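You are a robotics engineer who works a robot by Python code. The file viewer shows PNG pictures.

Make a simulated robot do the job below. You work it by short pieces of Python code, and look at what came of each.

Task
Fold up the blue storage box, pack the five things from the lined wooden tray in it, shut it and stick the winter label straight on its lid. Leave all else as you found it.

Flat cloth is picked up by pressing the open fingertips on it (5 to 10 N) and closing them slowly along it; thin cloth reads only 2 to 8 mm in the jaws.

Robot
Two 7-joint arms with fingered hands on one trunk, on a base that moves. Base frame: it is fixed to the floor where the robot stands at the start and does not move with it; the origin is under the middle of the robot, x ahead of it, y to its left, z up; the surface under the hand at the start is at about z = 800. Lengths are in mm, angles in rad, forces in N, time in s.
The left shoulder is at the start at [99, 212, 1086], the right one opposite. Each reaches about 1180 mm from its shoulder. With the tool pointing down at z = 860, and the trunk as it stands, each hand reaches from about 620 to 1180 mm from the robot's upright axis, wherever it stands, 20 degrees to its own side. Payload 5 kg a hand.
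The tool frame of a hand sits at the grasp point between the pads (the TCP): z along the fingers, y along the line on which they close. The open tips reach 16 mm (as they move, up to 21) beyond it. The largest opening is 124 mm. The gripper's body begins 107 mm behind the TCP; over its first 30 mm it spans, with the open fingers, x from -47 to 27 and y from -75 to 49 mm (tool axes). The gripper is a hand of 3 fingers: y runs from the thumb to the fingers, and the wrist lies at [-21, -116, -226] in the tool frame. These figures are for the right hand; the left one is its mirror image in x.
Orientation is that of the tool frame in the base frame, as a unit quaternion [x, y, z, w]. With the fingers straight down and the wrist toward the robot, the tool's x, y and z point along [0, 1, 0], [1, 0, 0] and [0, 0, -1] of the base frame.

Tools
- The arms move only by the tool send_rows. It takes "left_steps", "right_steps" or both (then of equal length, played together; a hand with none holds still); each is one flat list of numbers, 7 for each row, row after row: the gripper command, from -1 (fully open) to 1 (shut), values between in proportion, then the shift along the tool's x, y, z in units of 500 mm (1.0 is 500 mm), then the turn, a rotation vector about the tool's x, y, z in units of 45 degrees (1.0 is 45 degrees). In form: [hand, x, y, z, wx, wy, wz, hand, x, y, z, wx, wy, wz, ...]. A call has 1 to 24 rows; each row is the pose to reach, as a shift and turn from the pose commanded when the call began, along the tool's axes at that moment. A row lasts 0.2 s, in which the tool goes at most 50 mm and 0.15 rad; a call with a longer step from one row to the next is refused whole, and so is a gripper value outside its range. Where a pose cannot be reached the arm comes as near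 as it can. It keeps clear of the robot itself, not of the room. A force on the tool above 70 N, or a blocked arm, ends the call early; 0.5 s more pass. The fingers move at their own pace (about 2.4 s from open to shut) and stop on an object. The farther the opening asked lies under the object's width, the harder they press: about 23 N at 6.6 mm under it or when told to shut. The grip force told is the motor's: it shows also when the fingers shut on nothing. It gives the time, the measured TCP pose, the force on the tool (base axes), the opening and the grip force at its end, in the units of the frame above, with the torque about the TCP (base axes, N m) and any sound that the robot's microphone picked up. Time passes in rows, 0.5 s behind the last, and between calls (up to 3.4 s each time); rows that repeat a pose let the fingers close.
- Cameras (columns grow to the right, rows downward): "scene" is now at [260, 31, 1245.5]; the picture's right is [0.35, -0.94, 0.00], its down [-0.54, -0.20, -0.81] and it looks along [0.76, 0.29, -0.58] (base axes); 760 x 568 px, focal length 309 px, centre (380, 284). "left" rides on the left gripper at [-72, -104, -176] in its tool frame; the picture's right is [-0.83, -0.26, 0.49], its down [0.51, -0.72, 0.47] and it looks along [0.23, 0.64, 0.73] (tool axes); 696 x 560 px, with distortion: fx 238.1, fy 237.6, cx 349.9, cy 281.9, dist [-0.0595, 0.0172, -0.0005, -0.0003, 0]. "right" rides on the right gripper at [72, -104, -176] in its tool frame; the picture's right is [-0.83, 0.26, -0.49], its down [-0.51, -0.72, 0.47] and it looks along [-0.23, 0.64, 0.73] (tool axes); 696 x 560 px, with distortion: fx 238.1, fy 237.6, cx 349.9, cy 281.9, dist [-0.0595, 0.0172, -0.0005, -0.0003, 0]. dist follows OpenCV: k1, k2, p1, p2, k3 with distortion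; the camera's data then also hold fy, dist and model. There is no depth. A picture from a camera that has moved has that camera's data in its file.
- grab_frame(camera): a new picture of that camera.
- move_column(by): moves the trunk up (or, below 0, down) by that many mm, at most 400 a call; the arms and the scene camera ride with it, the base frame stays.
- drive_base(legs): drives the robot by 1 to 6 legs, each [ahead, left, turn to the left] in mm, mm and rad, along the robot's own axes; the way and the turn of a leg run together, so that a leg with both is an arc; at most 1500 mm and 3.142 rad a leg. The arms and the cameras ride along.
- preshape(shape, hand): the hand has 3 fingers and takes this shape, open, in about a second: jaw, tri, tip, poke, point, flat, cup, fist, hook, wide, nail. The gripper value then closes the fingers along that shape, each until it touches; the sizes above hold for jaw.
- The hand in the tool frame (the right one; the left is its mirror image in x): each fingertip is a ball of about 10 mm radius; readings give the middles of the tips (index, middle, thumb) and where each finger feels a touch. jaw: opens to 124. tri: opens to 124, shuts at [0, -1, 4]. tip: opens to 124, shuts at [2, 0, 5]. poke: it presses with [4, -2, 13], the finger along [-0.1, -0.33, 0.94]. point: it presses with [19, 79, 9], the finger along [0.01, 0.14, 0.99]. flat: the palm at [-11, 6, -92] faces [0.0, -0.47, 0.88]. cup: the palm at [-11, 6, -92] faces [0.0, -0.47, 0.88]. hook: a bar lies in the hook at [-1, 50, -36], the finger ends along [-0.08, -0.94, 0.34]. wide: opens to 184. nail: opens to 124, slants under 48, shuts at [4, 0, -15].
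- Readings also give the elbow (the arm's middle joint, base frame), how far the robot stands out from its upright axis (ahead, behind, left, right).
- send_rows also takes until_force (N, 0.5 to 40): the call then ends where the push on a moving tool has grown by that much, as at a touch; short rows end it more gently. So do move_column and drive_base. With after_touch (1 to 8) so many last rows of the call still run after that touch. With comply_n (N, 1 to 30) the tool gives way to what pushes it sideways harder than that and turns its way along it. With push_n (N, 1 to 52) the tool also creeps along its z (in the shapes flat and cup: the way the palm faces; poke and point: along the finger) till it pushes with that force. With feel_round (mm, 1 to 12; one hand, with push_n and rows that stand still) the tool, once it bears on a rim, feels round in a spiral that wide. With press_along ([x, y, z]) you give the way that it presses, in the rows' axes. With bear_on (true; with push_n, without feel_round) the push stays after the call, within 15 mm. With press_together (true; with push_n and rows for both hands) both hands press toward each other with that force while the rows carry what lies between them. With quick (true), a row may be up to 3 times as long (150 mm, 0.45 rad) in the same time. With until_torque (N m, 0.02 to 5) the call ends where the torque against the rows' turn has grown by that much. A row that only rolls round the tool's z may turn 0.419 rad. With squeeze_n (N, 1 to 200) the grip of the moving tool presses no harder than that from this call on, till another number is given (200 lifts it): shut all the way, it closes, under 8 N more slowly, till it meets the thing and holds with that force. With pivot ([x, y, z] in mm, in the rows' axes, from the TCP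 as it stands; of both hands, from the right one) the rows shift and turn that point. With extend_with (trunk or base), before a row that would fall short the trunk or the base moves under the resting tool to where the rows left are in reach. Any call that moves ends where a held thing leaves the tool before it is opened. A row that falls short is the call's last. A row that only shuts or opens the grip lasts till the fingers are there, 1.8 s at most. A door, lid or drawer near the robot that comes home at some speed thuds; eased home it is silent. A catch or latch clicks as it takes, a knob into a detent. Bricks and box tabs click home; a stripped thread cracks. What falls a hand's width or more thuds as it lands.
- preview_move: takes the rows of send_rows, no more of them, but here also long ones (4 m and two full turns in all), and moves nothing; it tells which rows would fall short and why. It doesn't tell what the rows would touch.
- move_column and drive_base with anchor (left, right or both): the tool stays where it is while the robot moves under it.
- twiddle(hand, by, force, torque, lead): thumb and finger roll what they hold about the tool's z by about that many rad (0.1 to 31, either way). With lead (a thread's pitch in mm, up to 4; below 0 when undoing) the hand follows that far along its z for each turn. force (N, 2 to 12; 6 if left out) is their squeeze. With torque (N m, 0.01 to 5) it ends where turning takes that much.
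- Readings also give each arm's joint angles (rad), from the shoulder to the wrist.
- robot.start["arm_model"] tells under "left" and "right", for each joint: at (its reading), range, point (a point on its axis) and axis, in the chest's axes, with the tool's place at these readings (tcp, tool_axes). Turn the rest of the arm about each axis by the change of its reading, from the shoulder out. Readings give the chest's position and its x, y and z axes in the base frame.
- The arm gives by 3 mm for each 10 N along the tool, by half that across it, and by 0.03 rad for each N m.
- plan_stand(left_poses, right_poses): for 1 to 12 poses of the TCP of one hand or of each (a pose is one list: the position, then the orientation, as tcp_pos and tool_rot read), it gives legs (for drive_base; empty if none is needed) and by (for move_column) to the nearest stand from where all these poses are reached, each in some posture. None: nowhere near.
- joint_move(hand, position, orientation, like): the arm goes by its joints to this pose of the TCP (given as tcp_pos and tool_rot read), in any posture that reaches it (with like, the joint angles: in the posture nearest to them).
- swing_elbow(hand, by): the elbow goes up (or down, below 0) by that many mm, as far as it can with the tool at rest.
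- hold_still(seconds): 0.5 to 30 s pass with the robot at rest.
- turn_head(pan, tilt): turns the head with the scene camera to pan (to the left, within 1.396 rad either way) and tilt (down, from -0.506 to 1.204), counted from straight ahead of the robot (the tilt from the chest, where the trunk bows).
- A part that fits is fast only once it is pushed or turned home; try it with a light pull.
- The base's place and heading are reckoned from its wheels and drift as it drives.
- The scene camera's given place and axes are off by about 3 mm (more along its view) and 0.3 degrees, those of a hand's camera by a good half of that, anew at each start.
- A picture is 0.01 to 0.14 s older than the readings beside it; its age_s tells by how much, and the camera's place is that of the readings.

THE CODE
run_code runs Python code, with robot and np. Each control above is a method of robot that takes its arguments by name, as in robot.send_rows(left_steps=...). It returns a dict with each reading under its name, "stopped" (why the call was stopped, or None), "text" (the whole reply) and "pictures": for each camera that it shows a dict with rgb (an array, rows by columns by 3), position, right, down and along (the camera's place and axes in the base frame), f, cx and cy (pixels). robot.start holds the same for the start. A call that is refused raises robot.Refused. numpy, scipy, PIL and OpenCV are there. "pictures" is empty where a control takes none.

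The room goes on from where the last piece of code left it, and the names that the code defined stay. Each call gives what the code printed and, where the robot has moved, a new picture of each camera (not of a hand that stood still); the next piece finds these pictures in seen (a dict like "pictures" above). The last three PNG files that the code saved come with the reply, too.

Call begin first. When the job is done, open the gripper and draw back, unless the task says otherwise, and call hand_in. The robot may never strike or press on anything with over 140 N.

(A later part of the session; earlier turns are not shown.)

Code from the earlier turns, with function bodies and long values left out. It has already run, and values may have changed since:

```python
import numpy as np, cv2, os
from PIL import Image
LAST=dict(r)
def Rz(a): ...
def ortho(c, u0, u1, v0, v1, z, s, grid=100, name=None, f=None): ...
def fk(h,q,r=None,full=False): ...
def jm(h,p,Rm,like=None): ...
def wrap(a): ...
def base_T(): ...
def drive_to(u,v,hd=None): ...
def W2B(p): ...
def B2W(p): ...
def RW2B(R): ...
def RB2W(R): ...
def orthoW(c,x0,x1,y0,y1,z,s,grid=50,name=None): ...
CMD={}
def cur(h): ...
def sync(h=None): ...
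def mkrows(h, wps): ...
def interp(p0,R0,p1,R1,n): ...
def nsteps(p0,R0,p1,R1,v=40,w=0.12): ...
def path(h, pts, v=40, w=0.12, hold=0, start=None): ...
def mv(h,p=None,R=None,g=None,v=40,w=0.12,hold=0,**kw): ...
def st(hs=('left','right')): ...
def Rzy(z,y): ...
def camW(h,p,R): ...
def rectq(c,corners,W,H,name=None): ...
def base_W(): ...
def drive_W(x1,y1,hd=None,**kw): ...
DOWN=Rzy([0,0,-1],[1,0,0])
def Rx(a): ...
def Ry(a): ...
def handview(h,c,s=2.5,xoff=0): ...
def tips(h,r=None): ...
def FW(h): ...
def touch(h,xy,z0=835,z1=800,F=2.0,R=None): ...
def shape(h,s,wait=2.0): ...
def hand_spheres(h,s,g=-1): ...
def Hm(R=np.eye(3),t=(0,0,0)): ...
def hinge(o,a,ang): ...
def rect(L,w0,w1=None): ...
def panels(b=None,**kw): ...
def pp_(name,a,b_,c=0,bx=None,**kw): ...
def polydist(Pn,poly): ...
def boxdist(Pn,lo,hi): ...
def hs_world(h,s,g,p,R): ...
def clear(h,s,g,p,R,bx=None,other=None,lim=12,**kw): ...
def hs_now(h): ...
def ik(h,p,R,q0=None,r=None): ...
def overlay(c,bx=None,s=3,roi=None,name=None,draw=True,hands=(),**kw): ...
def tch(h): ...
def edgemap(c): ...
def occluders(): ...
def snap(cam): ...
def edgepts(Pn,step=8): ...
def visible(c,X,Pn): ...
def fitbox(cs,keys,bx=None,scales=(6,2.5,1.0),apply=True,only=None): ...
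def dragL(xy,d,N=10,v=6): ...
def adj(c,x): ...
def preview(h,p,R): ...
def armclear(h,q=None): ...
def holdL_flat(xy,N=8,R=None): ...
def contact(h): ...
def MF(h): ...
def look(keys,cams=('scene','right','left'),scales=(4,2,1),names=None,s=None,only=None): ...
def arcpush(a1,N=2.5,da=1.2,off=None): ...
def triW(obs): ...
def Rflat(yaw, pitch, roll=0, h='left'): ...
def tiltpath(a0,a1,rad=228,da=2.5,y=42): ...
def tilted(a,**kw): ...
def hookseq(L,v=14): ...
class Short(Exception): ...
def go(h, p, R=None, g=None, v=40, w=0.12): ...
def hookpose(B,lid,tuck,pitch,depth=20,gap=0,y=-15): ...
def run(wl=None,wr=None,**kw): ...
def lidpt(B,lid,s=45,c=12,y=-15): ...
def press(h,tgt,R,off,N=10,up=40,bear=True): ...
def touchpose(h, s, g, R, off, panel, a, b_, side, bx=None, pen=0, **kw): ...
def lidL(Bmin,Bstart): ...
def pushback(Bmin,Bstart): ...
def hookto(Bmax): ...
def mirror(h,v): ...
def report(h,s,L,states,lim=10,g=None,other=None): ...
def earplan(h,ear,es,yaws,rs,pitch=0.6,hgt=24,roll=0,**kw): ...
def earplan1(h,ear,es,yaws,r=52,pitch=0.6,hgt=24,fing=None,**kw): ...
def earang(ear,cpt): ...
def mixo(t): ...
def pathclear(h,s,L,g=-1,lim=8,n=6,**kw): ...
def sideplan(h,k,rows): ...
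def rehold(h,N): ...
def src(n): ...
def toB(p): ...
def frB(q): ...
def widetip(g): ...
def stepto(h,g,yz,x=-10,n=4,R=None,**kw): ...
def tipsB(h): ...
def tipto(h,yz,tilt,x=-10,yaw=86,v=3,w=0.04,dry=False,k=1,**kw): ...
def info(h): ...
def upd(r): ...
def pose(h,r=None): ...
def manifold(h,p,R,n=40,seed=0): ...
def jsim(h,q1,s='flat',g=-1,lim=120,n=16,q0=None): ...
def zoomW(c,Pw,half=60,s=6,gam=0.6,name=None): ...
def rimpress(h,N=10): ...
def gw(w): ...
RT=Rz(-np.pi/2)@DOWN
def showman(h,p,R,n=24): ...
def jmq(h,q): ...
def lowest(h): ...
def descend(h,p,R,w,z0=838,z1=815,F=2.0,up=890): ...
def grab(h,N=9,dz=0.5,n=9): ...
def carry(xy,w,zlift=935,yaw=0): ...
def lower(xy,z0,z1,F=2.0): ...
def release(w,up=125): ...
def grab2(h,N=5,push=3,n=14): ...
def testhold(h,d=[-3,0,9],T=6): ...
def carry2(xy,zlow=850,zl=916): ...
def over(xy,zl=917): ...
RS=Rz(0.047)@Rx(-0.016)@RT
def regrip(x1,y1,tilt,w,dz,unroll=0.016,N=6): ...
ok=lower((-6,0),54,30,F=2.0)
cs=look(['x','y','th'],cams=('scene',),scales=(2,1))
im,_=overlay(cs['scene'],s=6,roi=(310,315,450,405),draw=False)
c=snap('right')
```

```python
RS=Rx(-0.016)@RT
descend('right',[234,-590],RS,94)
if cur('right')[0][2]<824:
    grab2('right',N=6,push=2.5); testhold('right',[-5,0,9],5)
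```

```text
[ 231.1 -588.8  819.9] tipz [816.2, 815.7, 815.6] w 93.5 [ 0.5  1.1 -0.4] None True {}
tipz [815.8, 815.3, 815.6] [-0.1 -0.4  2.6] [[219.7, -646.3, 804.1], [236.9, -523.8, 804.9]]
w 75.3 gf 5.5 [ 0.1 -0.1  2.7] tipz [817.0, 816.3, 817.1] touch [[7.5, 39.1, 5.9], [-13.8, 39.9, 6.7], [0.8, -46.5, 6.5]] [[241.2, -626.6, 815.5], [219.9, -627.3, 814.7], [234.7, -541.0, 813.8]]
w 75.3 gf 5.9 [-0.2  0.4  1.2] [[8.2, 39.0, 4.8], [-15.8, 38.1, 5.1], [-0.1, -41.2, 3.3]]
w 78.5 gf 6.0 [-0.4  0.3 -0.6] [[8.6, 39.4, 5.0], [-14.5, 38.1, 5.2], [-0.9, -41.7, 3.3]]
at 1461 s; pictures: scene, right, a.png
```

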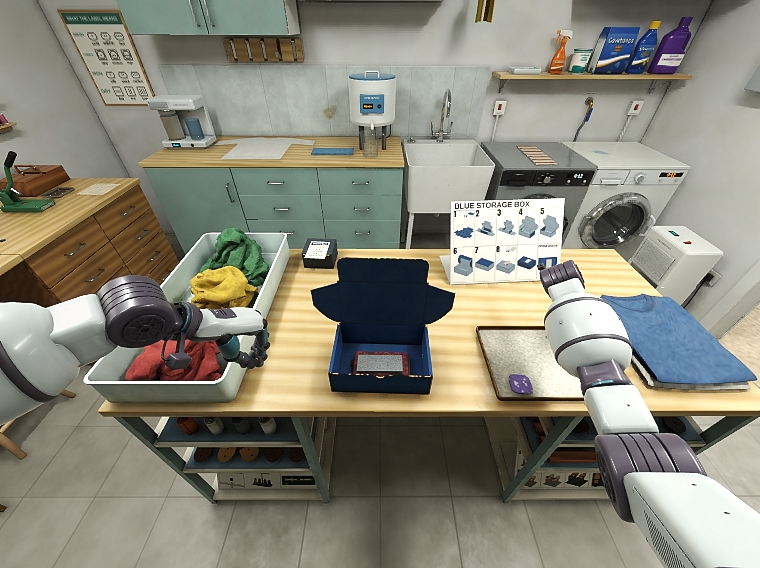

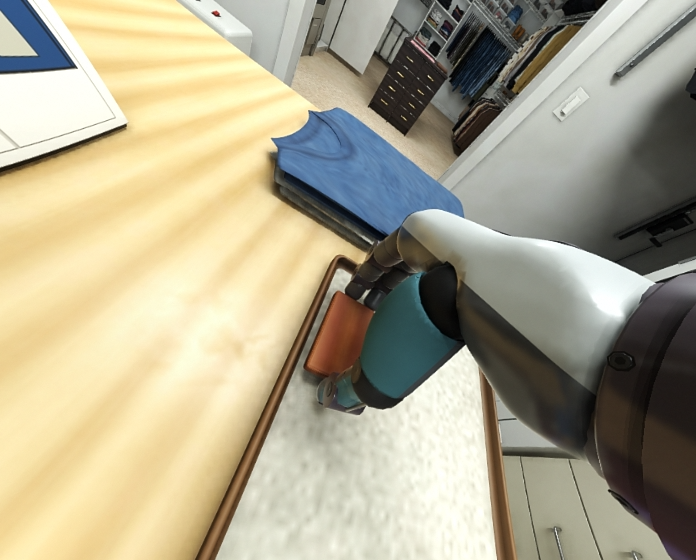

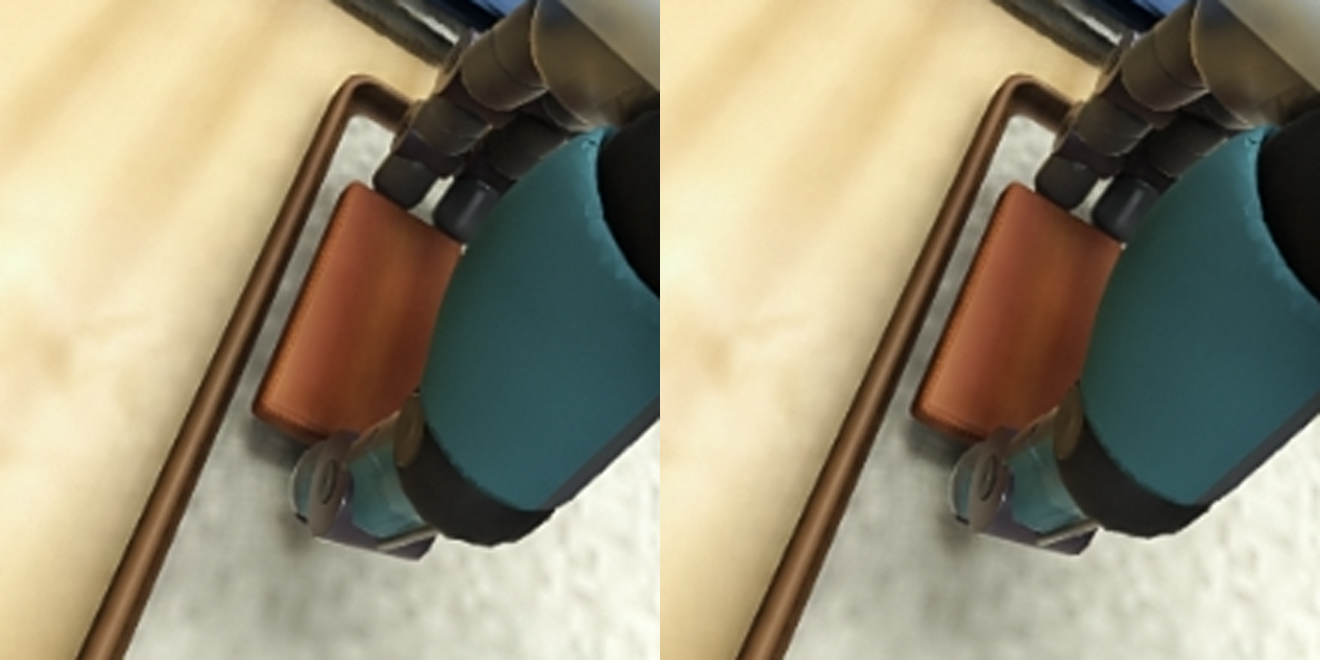

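```python
carry2((-6,-33),zlow=850)
t=LAST.get('right_touch')
if t and all(x is not None for x in t) and max(x[2] for x in t)<6.5:
    over((-7,-33))
    ok=lower((-7,-33),66,40,F=1.8)
    if ok: release(91)
    cs=look(['x','y','th'],cams=('scene',),scales=(2,1))
    im,_=overlay(cs['scene'],s=6,roi=(310,315,450,405),draw=False); Image.fromarray((255*(im/255.)**0.7).astype(np.uint8)).save('a.png')
    go('right',np.array([110,-450,930.]),Rz(-0.6)@DOWN,v=25)
    c=snap('right'); orthoW(c,0,140,-470,-290,815,5,grid=10,name='b.png');
```

```text
w 78.5 74.6 [[8.0, 39.2, 5.6], [-14.0, 38.1, 5.2], [-1.3, -40.8, 3.3]] [-0.3  0.2  0.1]
w 74.6 [[7.0, 39.3, 4.5], [-14.9, 37.4, 4.9], [-0.6, -40.8, 3.7]] [ -4.8 -31.7 110.1]
[ -6.5 -33.3  50.3] [-0.3  0.   0.6] [[7.8, 38.5, 4.9], [-15.5, 38.5, 4.6], [-1.9, -41.5, 3.0]] True
open 91.3 None [-0.  -0.3 -1.2]
{'x': 117.9, 'y': -11.7, 'th': -0.0317} cost 0.2
at 1494 s; pictures: scene, right, a.png, b.png
```

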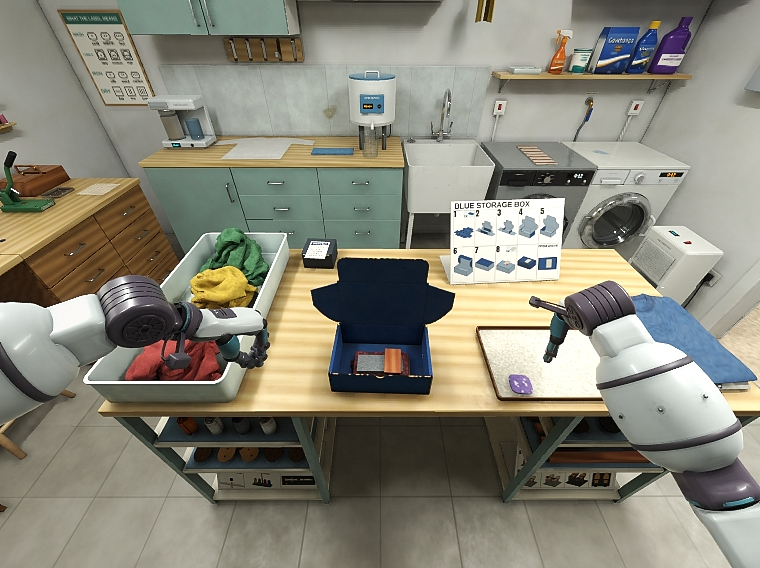

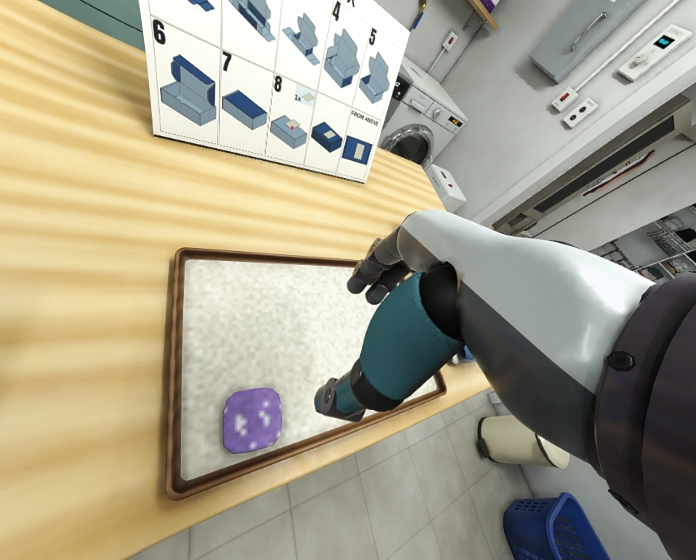

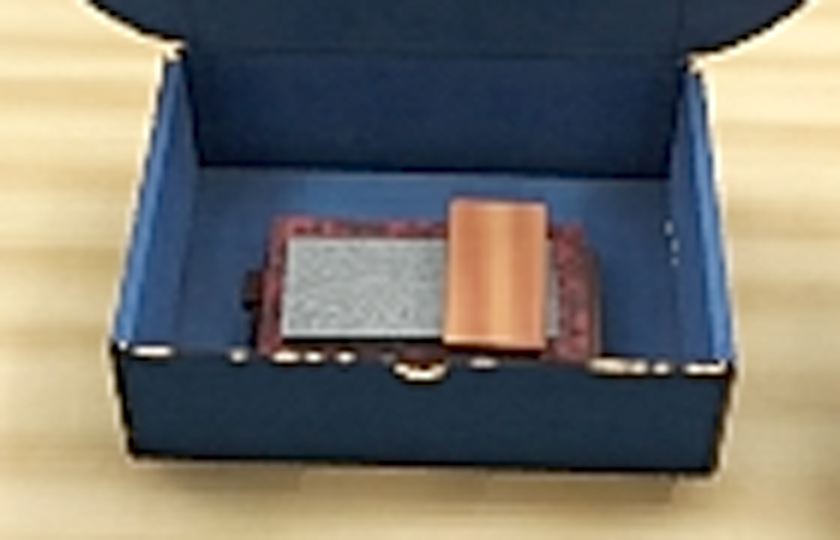

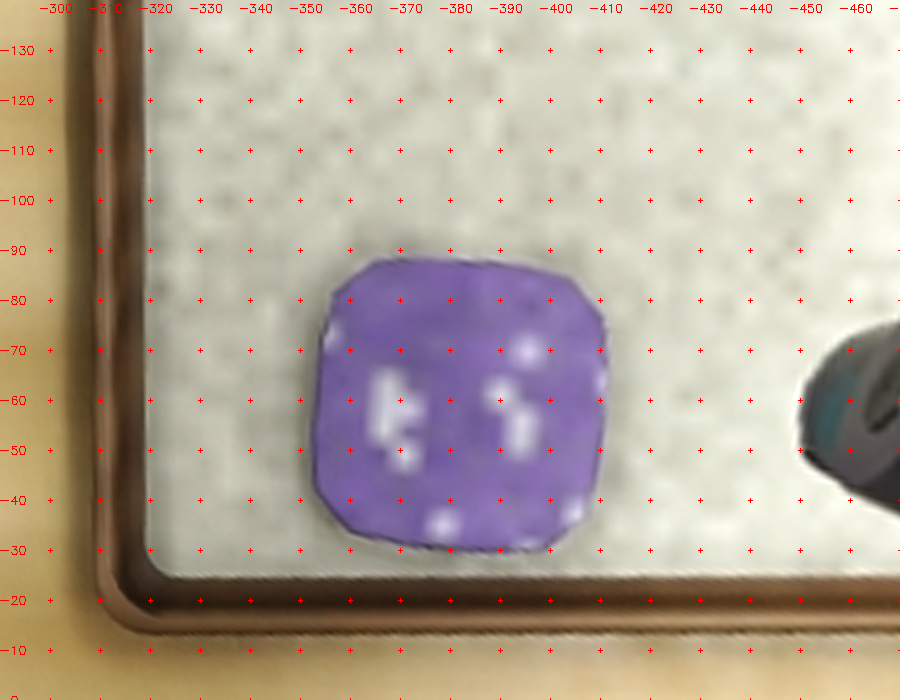

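```python
RS=Rz(-0.08)@Rx(-0.016)@RT
descend('right',[62,-382],RS,74)
if cur('right')[0][2]<824:
    grab2('right',N=4,push=2.5); testhold('right',[2,0,9],5)
zoomW(snap('left'),cur('right')[0],(50,40),9,gam=0.9,name='b.png');
```

```text
[  59.6 -381.7  822. ] tipz [818.0, 818.3, 817.4] w 74.4 [-0.7 -0.5  0.5] None True {}
tipz [817.4, 817.6, 817.1] [0.2 0.5 2.5] [[68.4, -328.4, 805.0]]
w 42.7 gf 4.1 [-0.2  0.1  1.8] tipz [820.1, 820.1, 820.0] touch [[8.0, 23.3, 10.7], [-14.0, 22.6, 11.9], [0.4, -31.0, 10.8]] [[65.4, -406.6, 812.9], [43.5, -404.1, 811.8], [62.2, -351.9, 812.0]]
w 29.5 gf 3.5 [-0.5 -0.2  1.7] [[7.5, 17.0, 11.7], [-10.3, 17.5, 14.3], [-6.3, -28.9, 15.2]]
w 29.5 gf 3.7 [0.7 0.1 0.5] [[8.0, 17.3, 12.6], [-10.5, 16.7, 15.3], [-4.6, -29.5, 14.7]]
at 1514 s; pictures: scene, right, a.png, b.png
```

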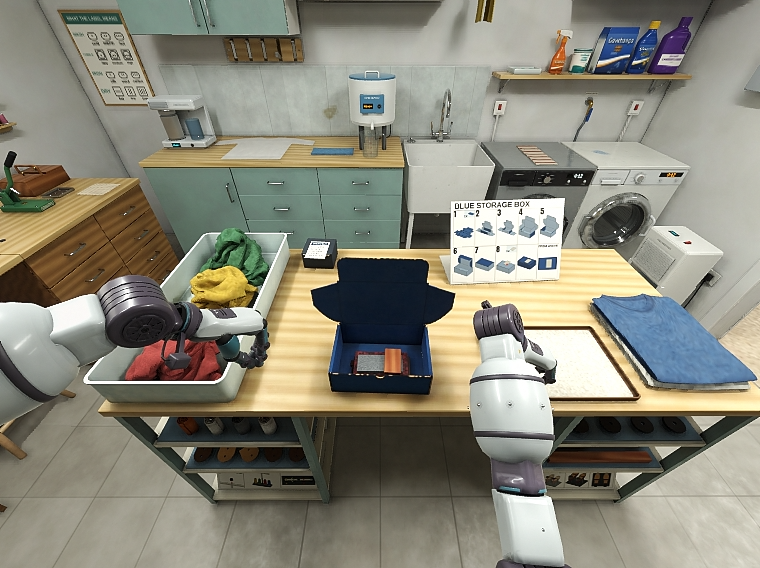

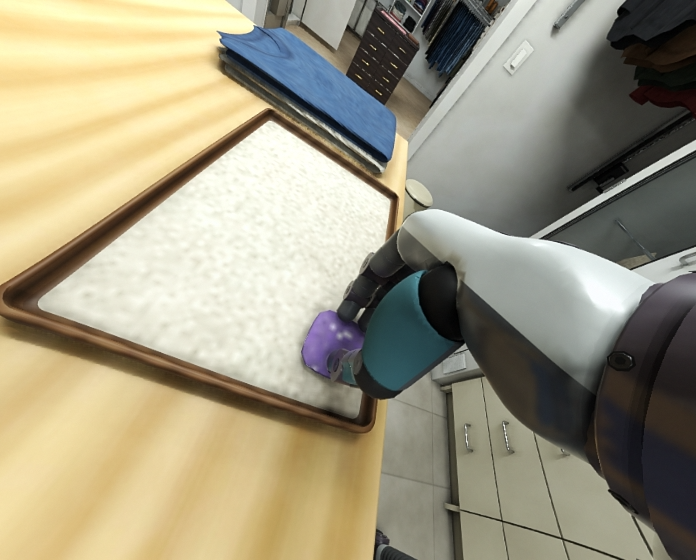

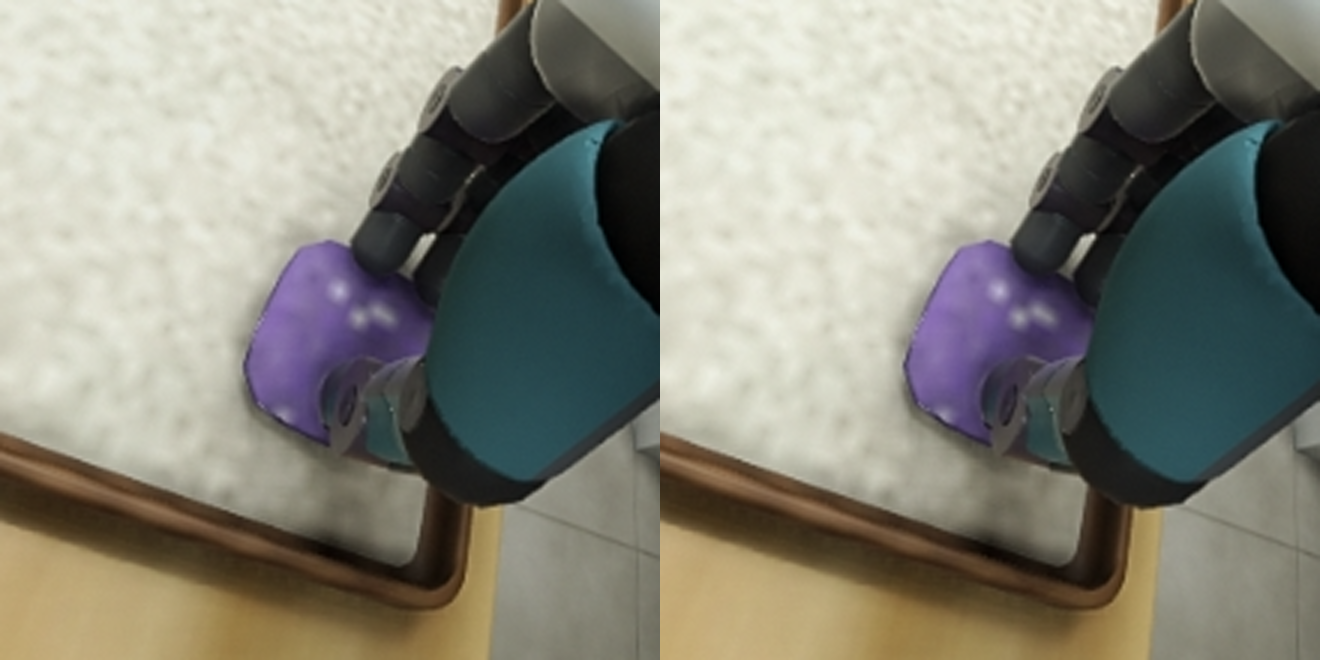

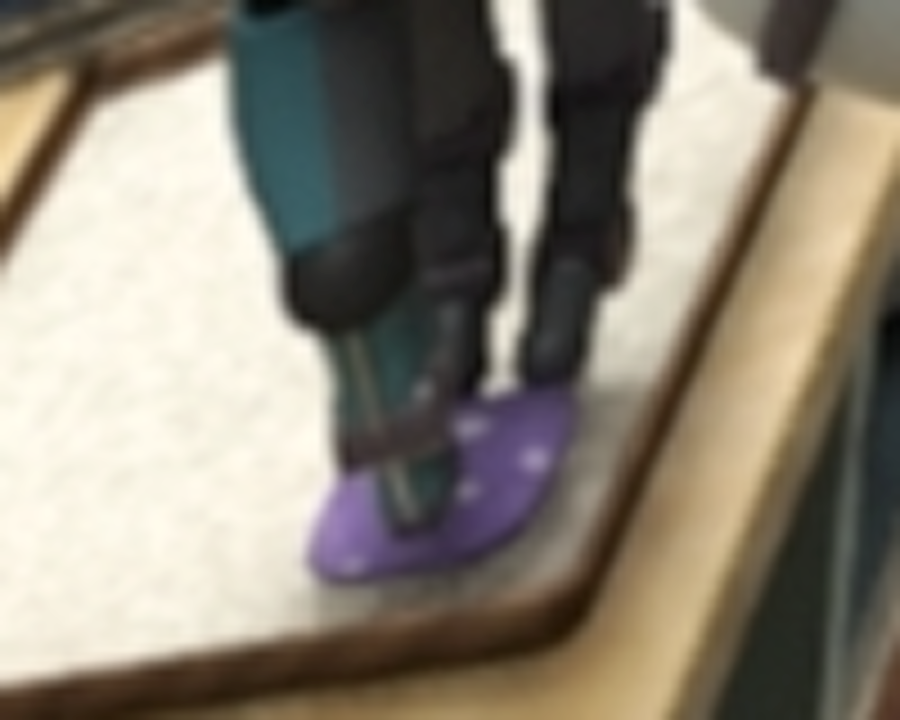

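```python
mv('right',g=gw(60),hold=4)
sync('right'); p,R=CMD['right']; go('right',np.array([120,-440,900.]),Rz(-0.6)@DOWN,v=15)
shape('right','nail',2.0)
for w in (100,80,70,64,58,52,46):
    mv('right',g=gw(w),hold=5,squeeze_n=5); print(w,LAST['right_grip_width'],LAST['right_fingertips'])
c=snap('right'); orthoW(c,0,140,-470,-290,812,5,grid=10,name='b.png');
```

```text
100 96.6 [[-0.7, 59.1, 4.6], [-12.7, -4.0, -55.8], [0.4, -61.2, 3.3]]
80 79.5 [[0.3, 49.0, 5.9], [-13.0, -3.4, -57.2], [-0.2, -51.8, 3.9]]
70 71.0 [[0.1, 44.7, 3.6], [-13.0, -3.4, -57.2], [-2.1, -45.9, 2.8]]
64 64.0 [[0.2, 41.2, -1.3], [-13.0, -3.4, -57.2], [0.1, -43.5, -3.2]]
58 57.5 [[0.8, 38.9, -7.3], [-12.6, -4.5, -56.4], [1.4, -40.2, -7.6]]
52 51.9 [[1.6, 34.7, -10.9], [-13.5, -3.8, -57.4], [2.8, -36.8, -13.2]]
46 48.1 [[2.8, 33.2, -14.8], [-13.5, -3.8, -57.4], [2.9, -33.4, -16.1]]
at 1535 s; pictures: scene, right, b.png
```

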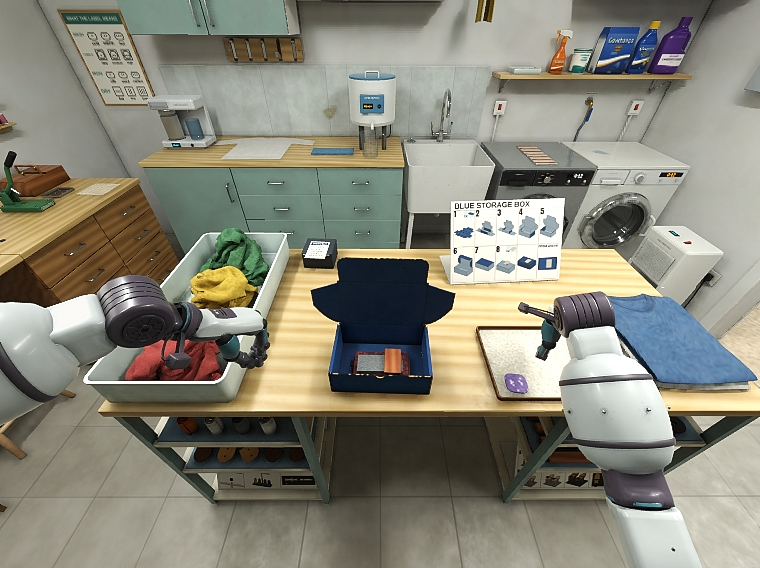

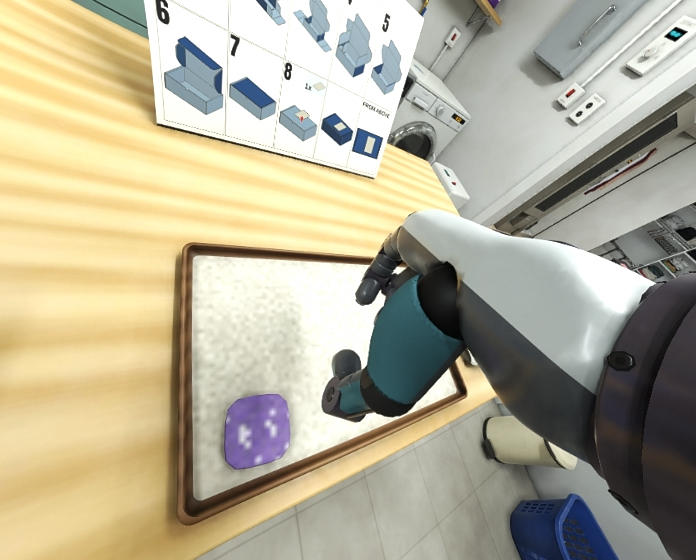

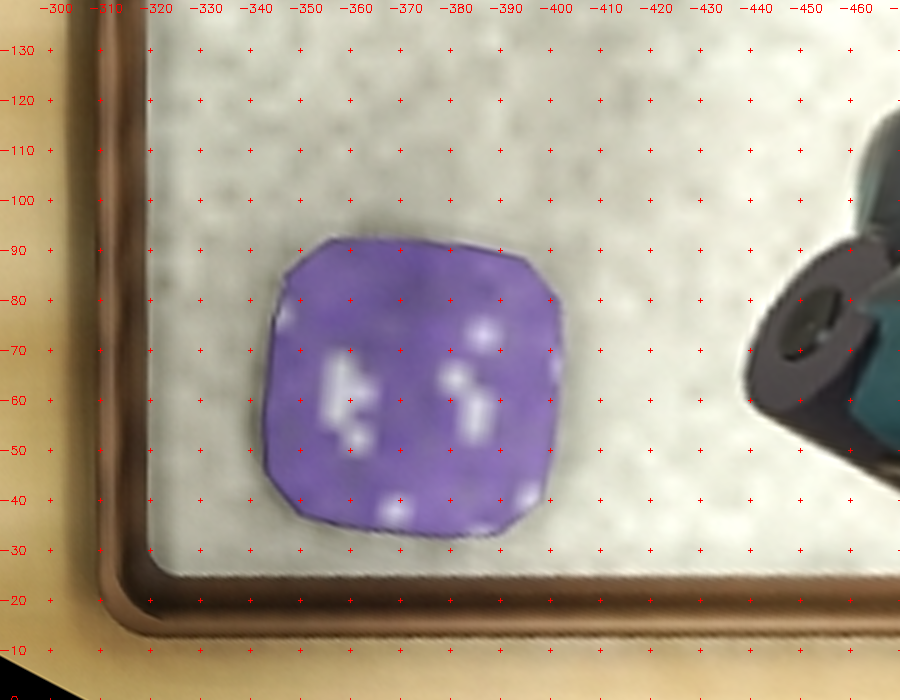

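```python
RS=Rz(-0.09)@RT
descend('right',[62.5,-374],RS,72,F=1.5)
if cur('right')[0][2]<824:
    sync('right'); p,R=CMD['right']
    r=mv('right',p+[0,0,0.7],hold=1)
    r=mv('right',p+[-6,-70,0.7],v=3,until_force=3,hold=1); print(cur('right')[0],FW('right'),r['stopped'])
    sync('right'); p,R=CMD['right']; mv('right',p+[0,4,0],v=2); mv('right',p+[0,4,30],v=5)
go('right',np.array([110,-520,900.]),Rz(-0.6)@DOWN,v=15)
c=snap('right'); orthoW(c,0,140,-540,-360,812,5,grid=10,name='b.png');
```

```text
[  62.3 -374.4  823.8] tipz [819.0, 881.2, 819.4] w 72.3 [-0.  -0.9 -0.7] [[65.7, -317.3, 818.4]] True {}
[  56.5 -444.5  824.2] [-0.1 -0.4  1.5] None
at 1554 s; pictures: scene, right, b.png
```

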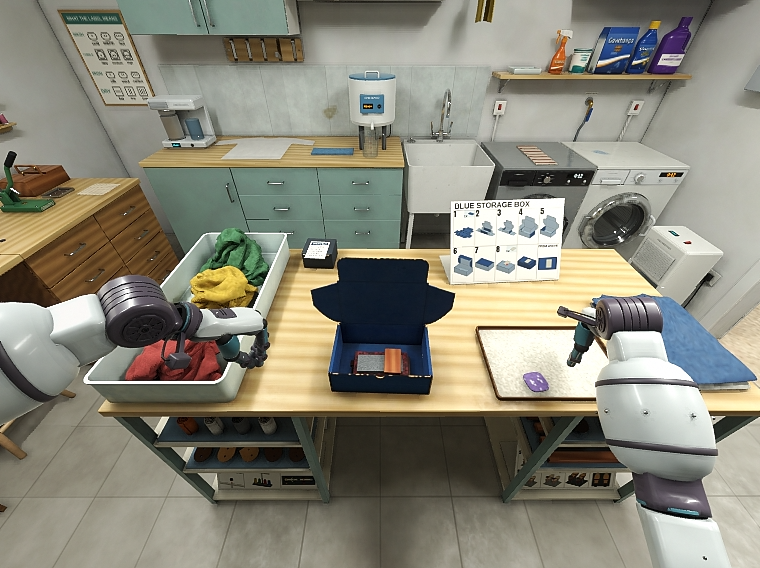

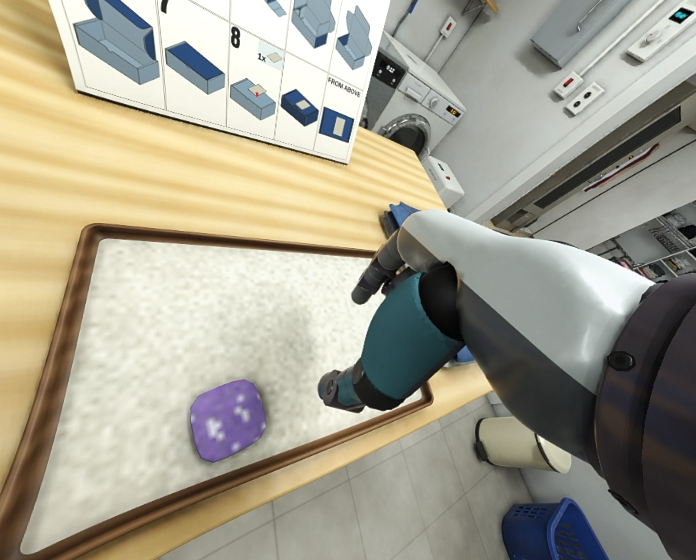

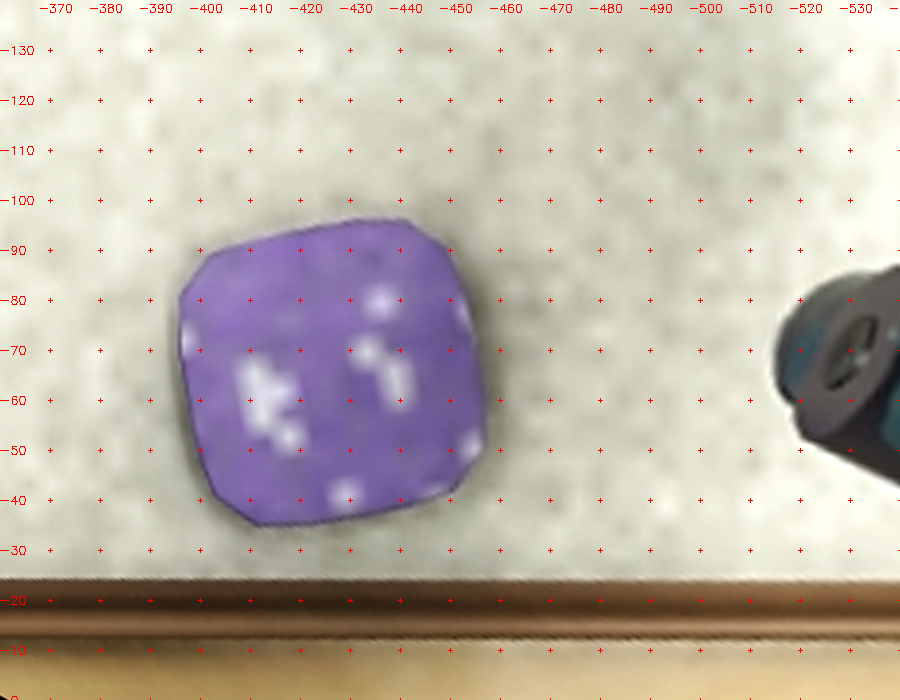

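```python
RS=Rz(0.18)@RT
descend('right',[65.5,-427],RS,64,z0=830,z1=805,F=1.5,up=870)
pa=[0,0,1.]
def nst(): print('w',LAST['right_grip_width'],'gf',LAST['right_grip_force'],'z',round(cur('right')[0][2],1),lowest('right'),FW('right'),'tips',LAST['right_fingertips'][0],LAST['right_fingertips'][2],'touch',LAST.get('right_touch'),contact('right'))
mv('right',hold=4,push_n=2.5,press_along=pa); nst()
for w in (60,56):
    p,R=CMD['right']; mv('right',p+[0,0,-2.5],g=gw(w),hold=3,squeeze_n=5)
    mv('right',hold=5,push_n=2.5,press_along=pa); nst()
zoomW(snap('right'),cur('right')[0],(90,80),5,gam=0.9,name='a.png'); zoomW(snap('left'),cur('right')[0],(45,35),10,gam=0.9,name='b.png');
```

```text
[  65.9 -426.4  816. ] tipz [817.6, 873.4, 818.1] w 64.1 [ 0.4  0.7 -0.3] None True {}
w 64.1 gf 0.1 z 815.8 [817.4, 873.2, 817.9] [ 0.5 -0.4  2.4] tips [-0.6, 41.5, -1.6] [0.0, -43.4, -2.1] touch [[4.1, 43.8, 10.1], None, [-4.8, -43.9, 10.6]] [[77.8, -468.7, 805.7], [53.4, -384.0, 805.2]]
Traceback (most recent call last):
  File "code159", line 8, in <module>
    mv('right',hold=5,push_n=2.5,press_along=pa); nst()
    ~~^^^^^^^^^^^^^^^^^^^^^^^^^^^^^^^^^^^^^^^^^^
  File "code14", line 51, in mv
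    return run(**{('wl' if h=='left' else 'wr'):wp},**kw)
  File "code51", line 21, in run
    if 'changed by as much as was asked' not in r['stopped']: raise Short(r['stopped'])
                                                              ^^^^^^^^^^^^^^^^^^^^^^^^^
Short: stopped in row 2 (right hand): the held thing left the tool; the commanded pose is now the measured one
at 1563 s; pictures: scene, right
```

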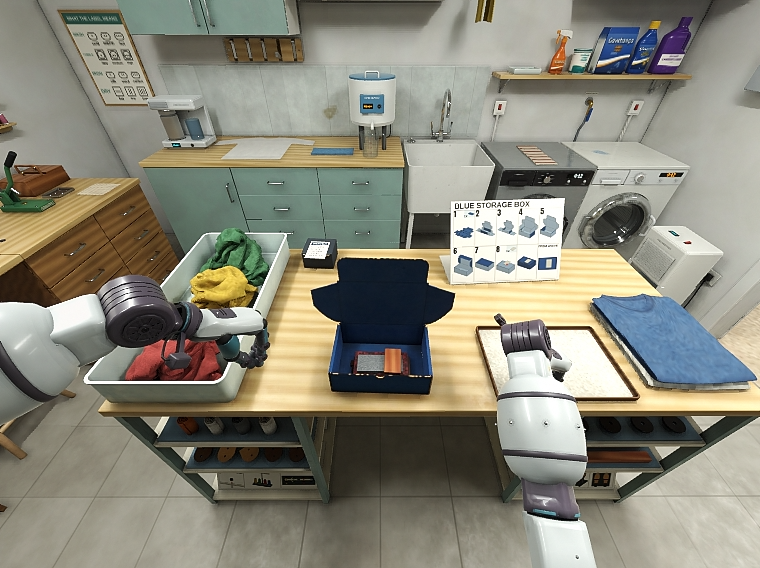

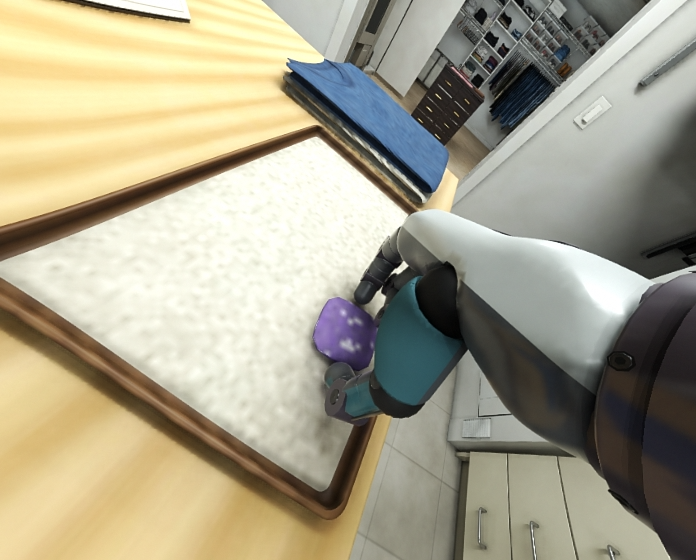

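```python
def tr(f,*a,**k):
    try: return f(*a,**k)
    except Short as e: print('SHORT',e)
nst()
for w in (60,56,52):
    sync('right'); p,R=CMD['right']
    if w<60: tr(mv,'right',p+[0,0,-2.5],g=gw(w),hold=3,squeeze_n=5)
    tr(mv,'right',hold=5,push_n=2.5,press_along=pa); nst()
zoomW(snap('right'),cur('right')[0],(90,80),5,gam=0.9,name='a.png'); zoomW(snap('left'),cur('right')[0],(45,35),10,gam=0.9,name='b.png');
```

```text
w 59.5 gf 0.1 z 812.2 [817.6, 868.6, 818.8] [ 0.2 -0.5 -0.6] tips [1.1, 40.2, -5.3] [0.5, -41.1, -6.7] touch None None
w 59.5 gf 0.0 z 811.2 [816.4, 867.6, 818.0] [ 0.6 -1.   3.6] tips [1.1, 40.2, -5.3] [0.5, -41.1, -6.7] touch [None, None, [-4.4, -39.3, 7.2]] [[54.3, -388.5, 804.1]]
w 55.7 gf 0.2 z 808.2 [816.6, 866.0, 818.9] [ 0.6 -0.1  3.1] tips [2.4, 37.0, -8.3] [2.2, -38.2, -10.8] touch [[6.6, 35.0, 3.1], None, [-3.2, -33.4, 2.0]] [[77.5, -460.4, 805.2], [55.5, -394.9, 806.1]]
w 51.9 gf 1.3 z 804.6 [815.1, 868.3, 817.5] [-0.2  0.8  1.3] tips [1.9, 34.5, -10.4] [2.3, -35.3, -13.0] touch [[4.3, 29.2, -5.1], None, [2.0, -28.8, -6.5]] [[75.1, -454.1, 809.8], [62.3, -397.5, 811.0]]
at 1571 s; pictures: scene, right, a.png, b.png
```

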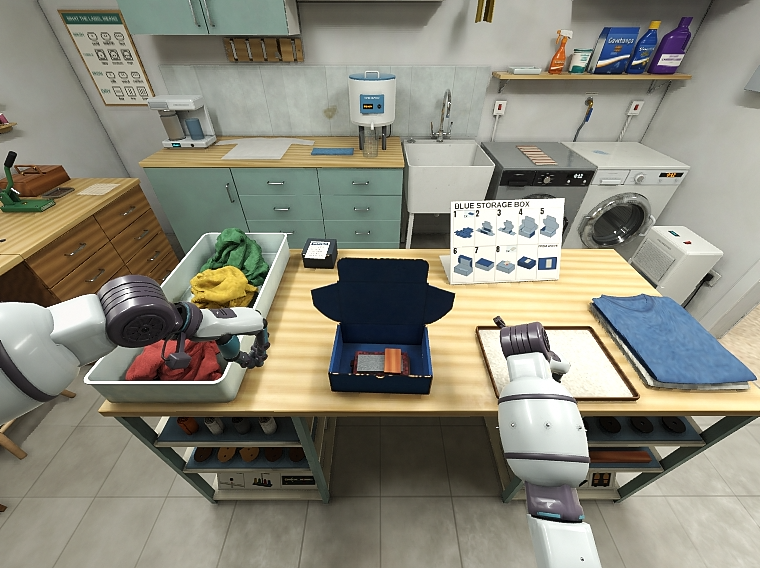

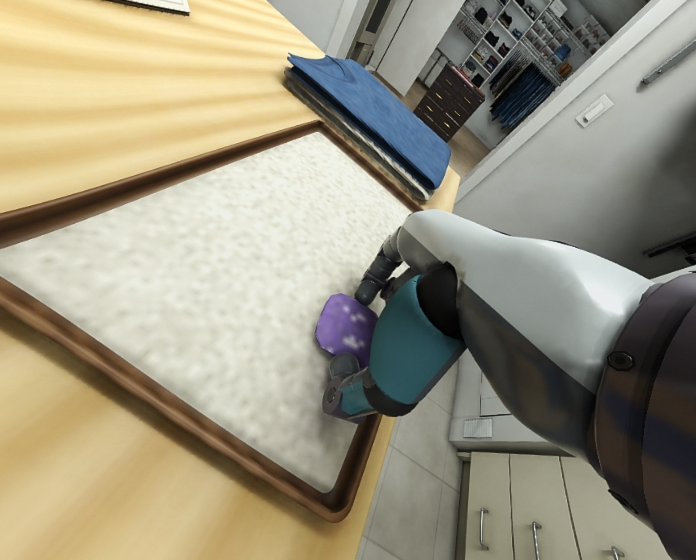

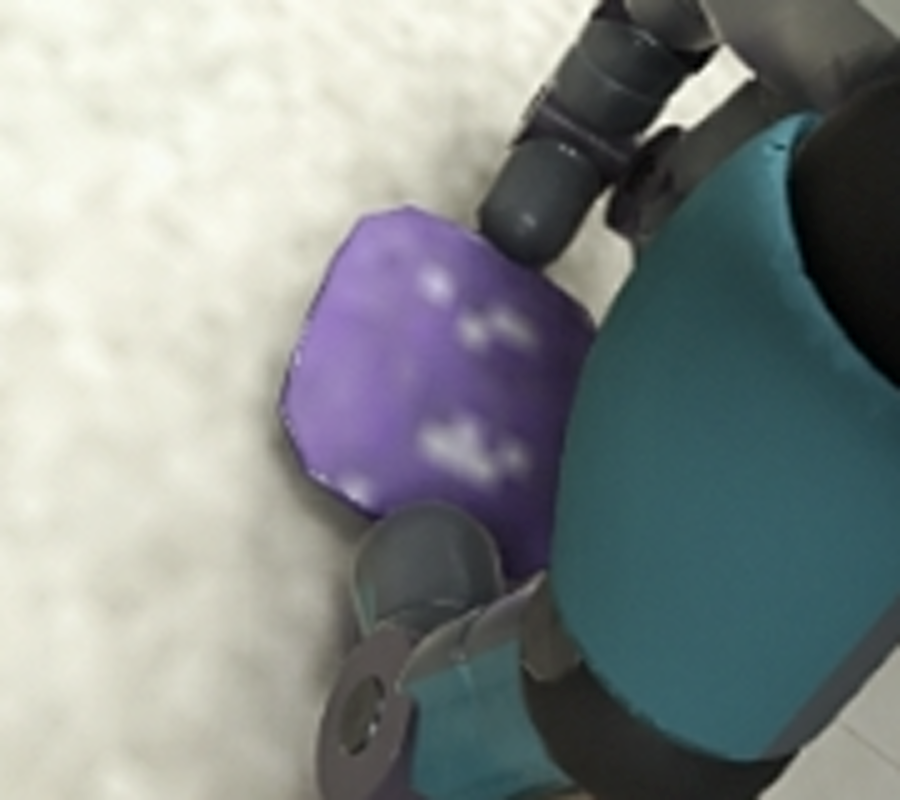

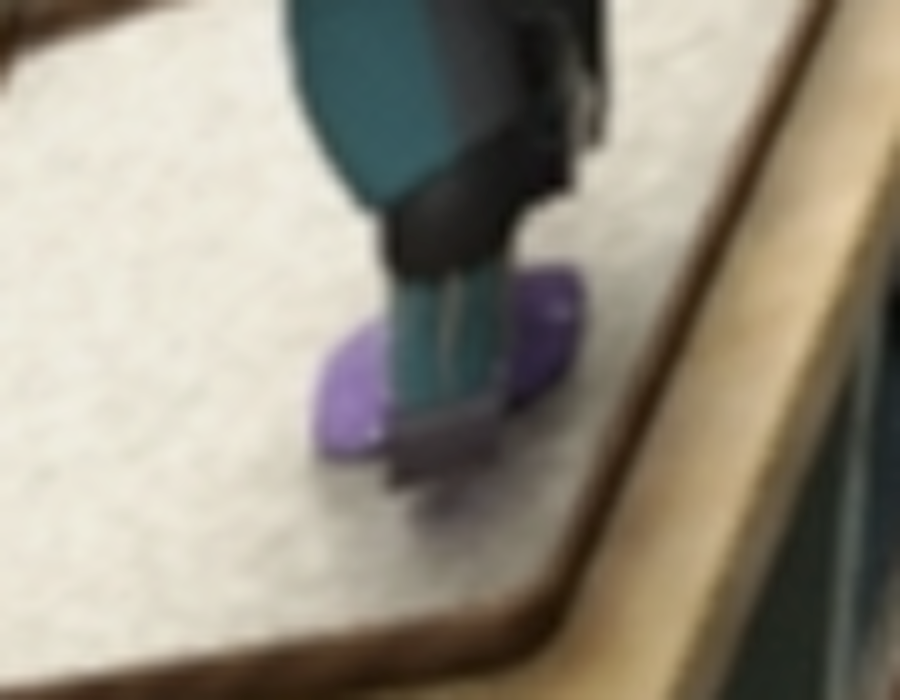

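```python
sync('right'); p,R=CMD['right']
tr(mv,'right',p+[0,0,-2.5],g=gw(48),hold=3,squeeze_n=4)
tr(mv,'right',hold=5,push_n=3,press_along=pa); nst()
tr(mv,'right',g=1,hold=8,squeeze_n=4,push_n=3,press_along=pa); nst()
tr(testhold,'right',[0,0,12],4); nst()
zoomW(snap('left'),cur('right')[0],(45,35),10,gam=0.9,name='b.png');
```

```text
w 51.0 gf 4.0 z 804.4 [815.9, 870.3, 818.6] [ 0.3 -0.   2.4] tips [3.1, 34.3, -11.4] [3.0, -36.2, -14.3] touch [[3.6, 28.0, -7.2], None, [1.8, -28.0, -7.1]] [[72.6, -452.9, 811.7], [60.7, -398.2, 811.4]]
w 51.0 gf 3.8 z 804.3 [815.8, 870.2, 818.5] [ 0.7 -0.7  1.6] tips [3.1, 34.3, -11.4] [3.0, -36.2, -14.3] touch [[4.0, 28.0, -6.8], None, [1.2, -27.6, -7.2]] [[72.9, -452.9, 811.2], [60.1, -398.7, 811.4]]
w 50.2 gf 3.9 [0.4 0.3 0.3] [[-1.3, 27.4, -4.4], None, [5.6, -27.6, -4.6]]
w 49.8 gf 4.4 [-0.4 -0.3 -0.4] [[-1.0, 27.7, -5.0], None, [5.1, -27.4, -4.8]]
w 49.8 gf 4.4 z 814.3 [826.5, 880.2, 828.9] [-0.4 -0.3 -0.4] tips [3.1, 33.4, -12.1] [2.5, -33.7, -14.7] touch [[-1.0, 27.7, -5.0], None, [5.1, -27.4, -4.8]] [[68.6, -453.8, 819.4], [64.6, -398.5, 819.0]]
at 1581 s; pictures: scene, right, a.png, b.png
```

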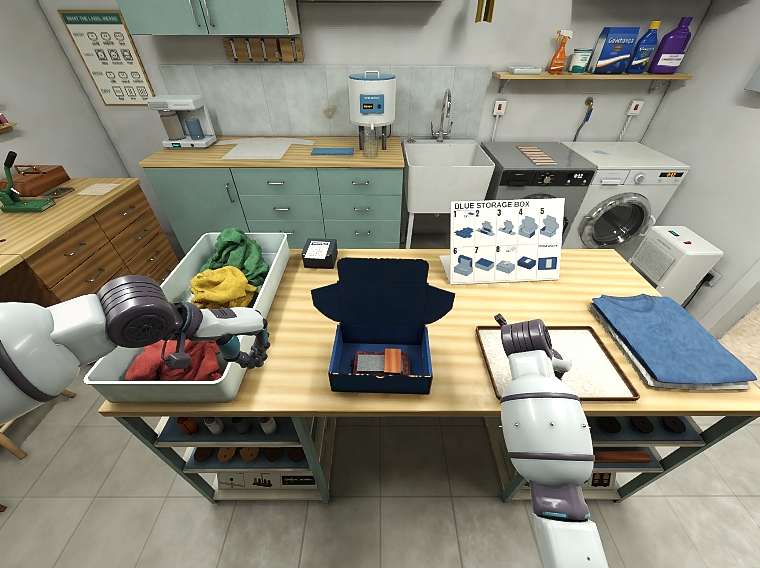

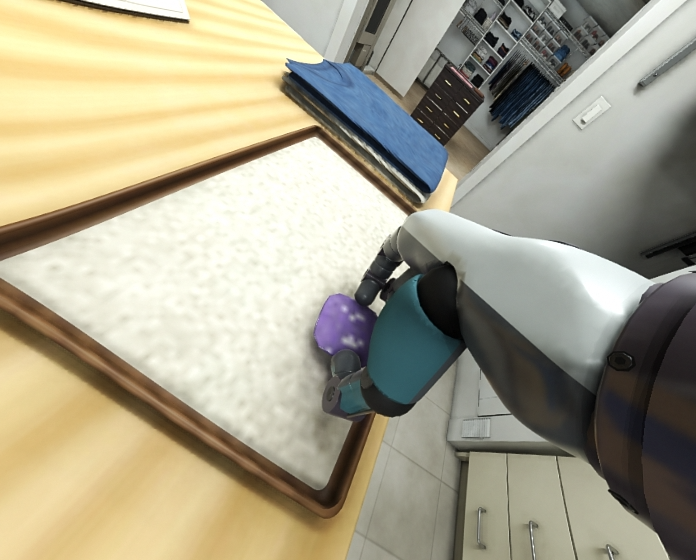

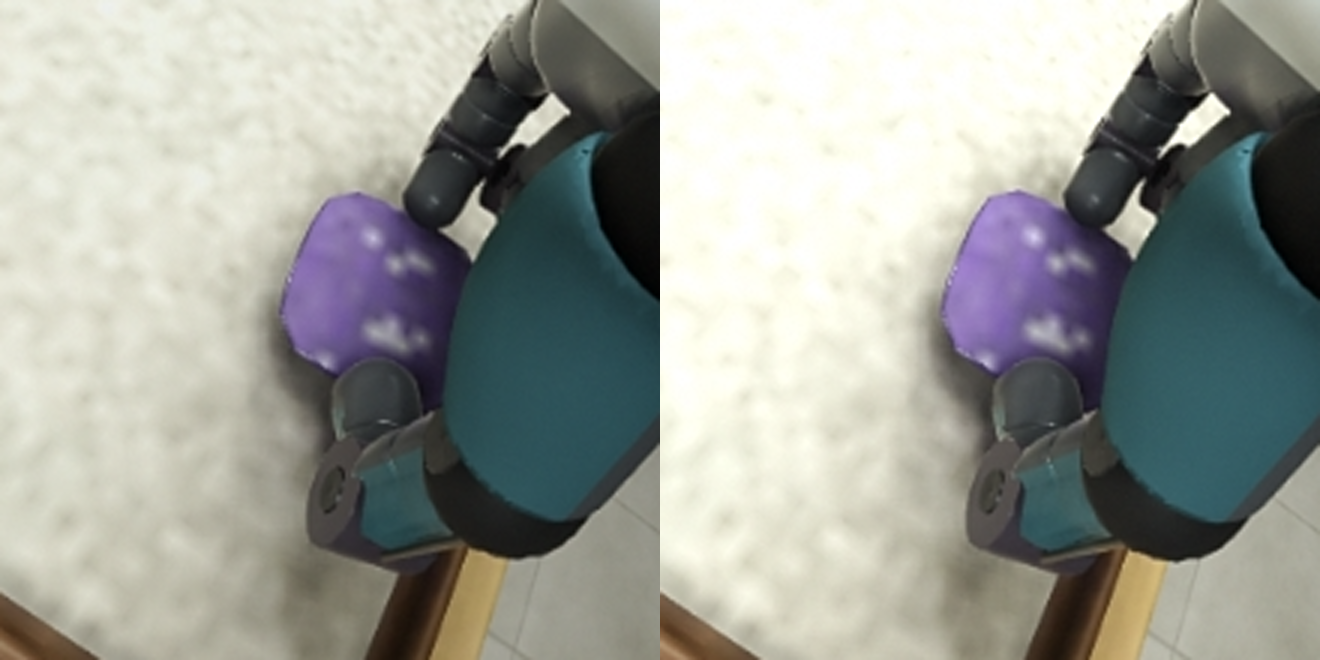

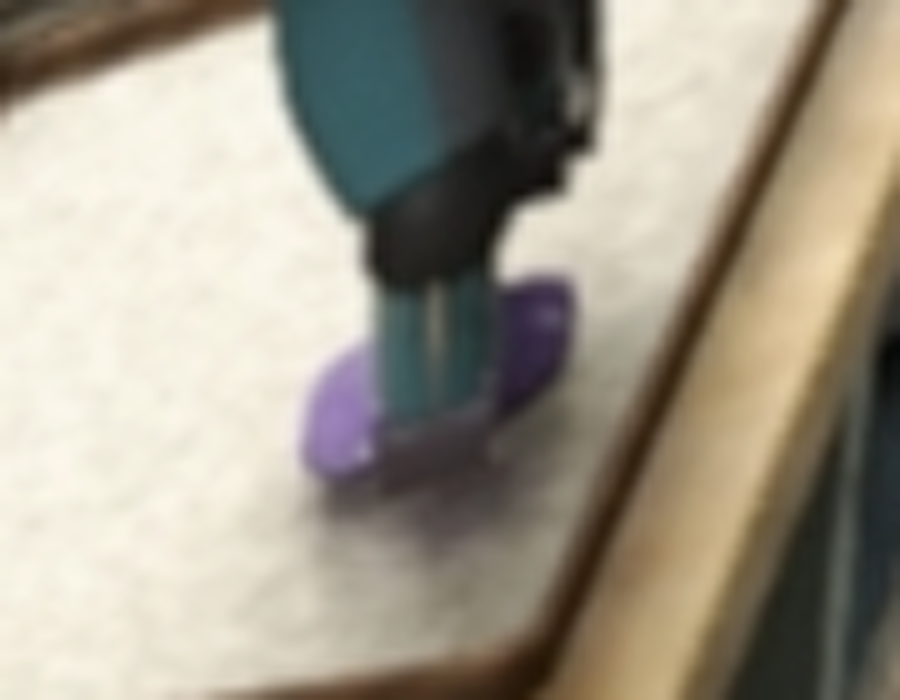

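```python
carry2((-6,31),zlow=836); nst()
t=LAST.get('right_touch')
if t and t[0] and t[2] and LAST['right_grip_width']>47:
    over((-5,31),zl=904)
    ok=lower((-5,31),52,28,F=1.5); nst()
    if ok:
        sync('right'); p,R=CMD['right']
        for w,dz in ((55,3.5),(60,8),(66,13)): tr(mv,'right',p+[0,0,dz],g=gw(w),hold=2); sync('right')
        nst()
        mv('right',p+[0,0,35],v=3,until_force=3); q=toB(p); mv('right',frB([q[0]-2,q[1],115]),v=10,hold=1)
        run(wr=path('right',[(frB([-40,q[1],130]),None),(np.array([60,-330,935.]),None)],v=25,hold=1))
    cs=look(['x','y','th'],cams=('scene',),scales=(2,1))
    im,_=overlay(cs['scene'],s=6,roi=(310,315,450,405),draw=False); Image.fromarray((255*(im/255.)**0.7).astype(np.uint8)).save('a.png')
```

```text
w 49.8 49.8 [[-1.1, 28.0, -4.7], None, [5.8, -28.0, -4.8]] [0.8 0.2 0.3]
w 49.8 gf 4.3 z 836.9 [849.0, 902.8, 851.6] [0.8 0.2 0.3] tips [3.1, 33.4, -12.1] [2.5, -33.7, -14.7] touch [[-1.1, 28.0, -4.7], None, [5.8, -28.0, -4.8]] [[118.1, -246.3, 841.6], [62.4, -237.5, 841.7]]
w 46.1 [[0.2, 29.3, -6.5], None, [5.6, -27.3, -6.7]] [ -5.7  30.8 100.4]
[-4.8 32.9 34.5] [ 0.3 -0.4  0.1] [[0.3, 29.2, -6.7], None, [5.3, -26.2, -6.5]] True
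w 45.9 gf 3.6 z 835.5 [849.9, 901.4, 851.5] [ 0.3 -0.4  0.1] tips [3.7, 34.3, -14.4] [2.8, -32.7, -16.0] touch [[0.3, 29.2, -6.7], None, [5.3, -26.2, -6.5]] [[143.3, 20.7, 842.2], [88.1, 27.5, 842.0]]
w 65.5 gf 0.1 z 847.4 [847.4, 904.2, 849.8] [ 1.5 -1.2 -0.5] tips [0.1, 42.4, 0.0] [0.0, -42.7, -2.4] touch None None
{'x': 113.2, 'y': -11.8, 'th': -0.0165} cost 0.18
at 1612 s; pictures: scene, right, a.png
```

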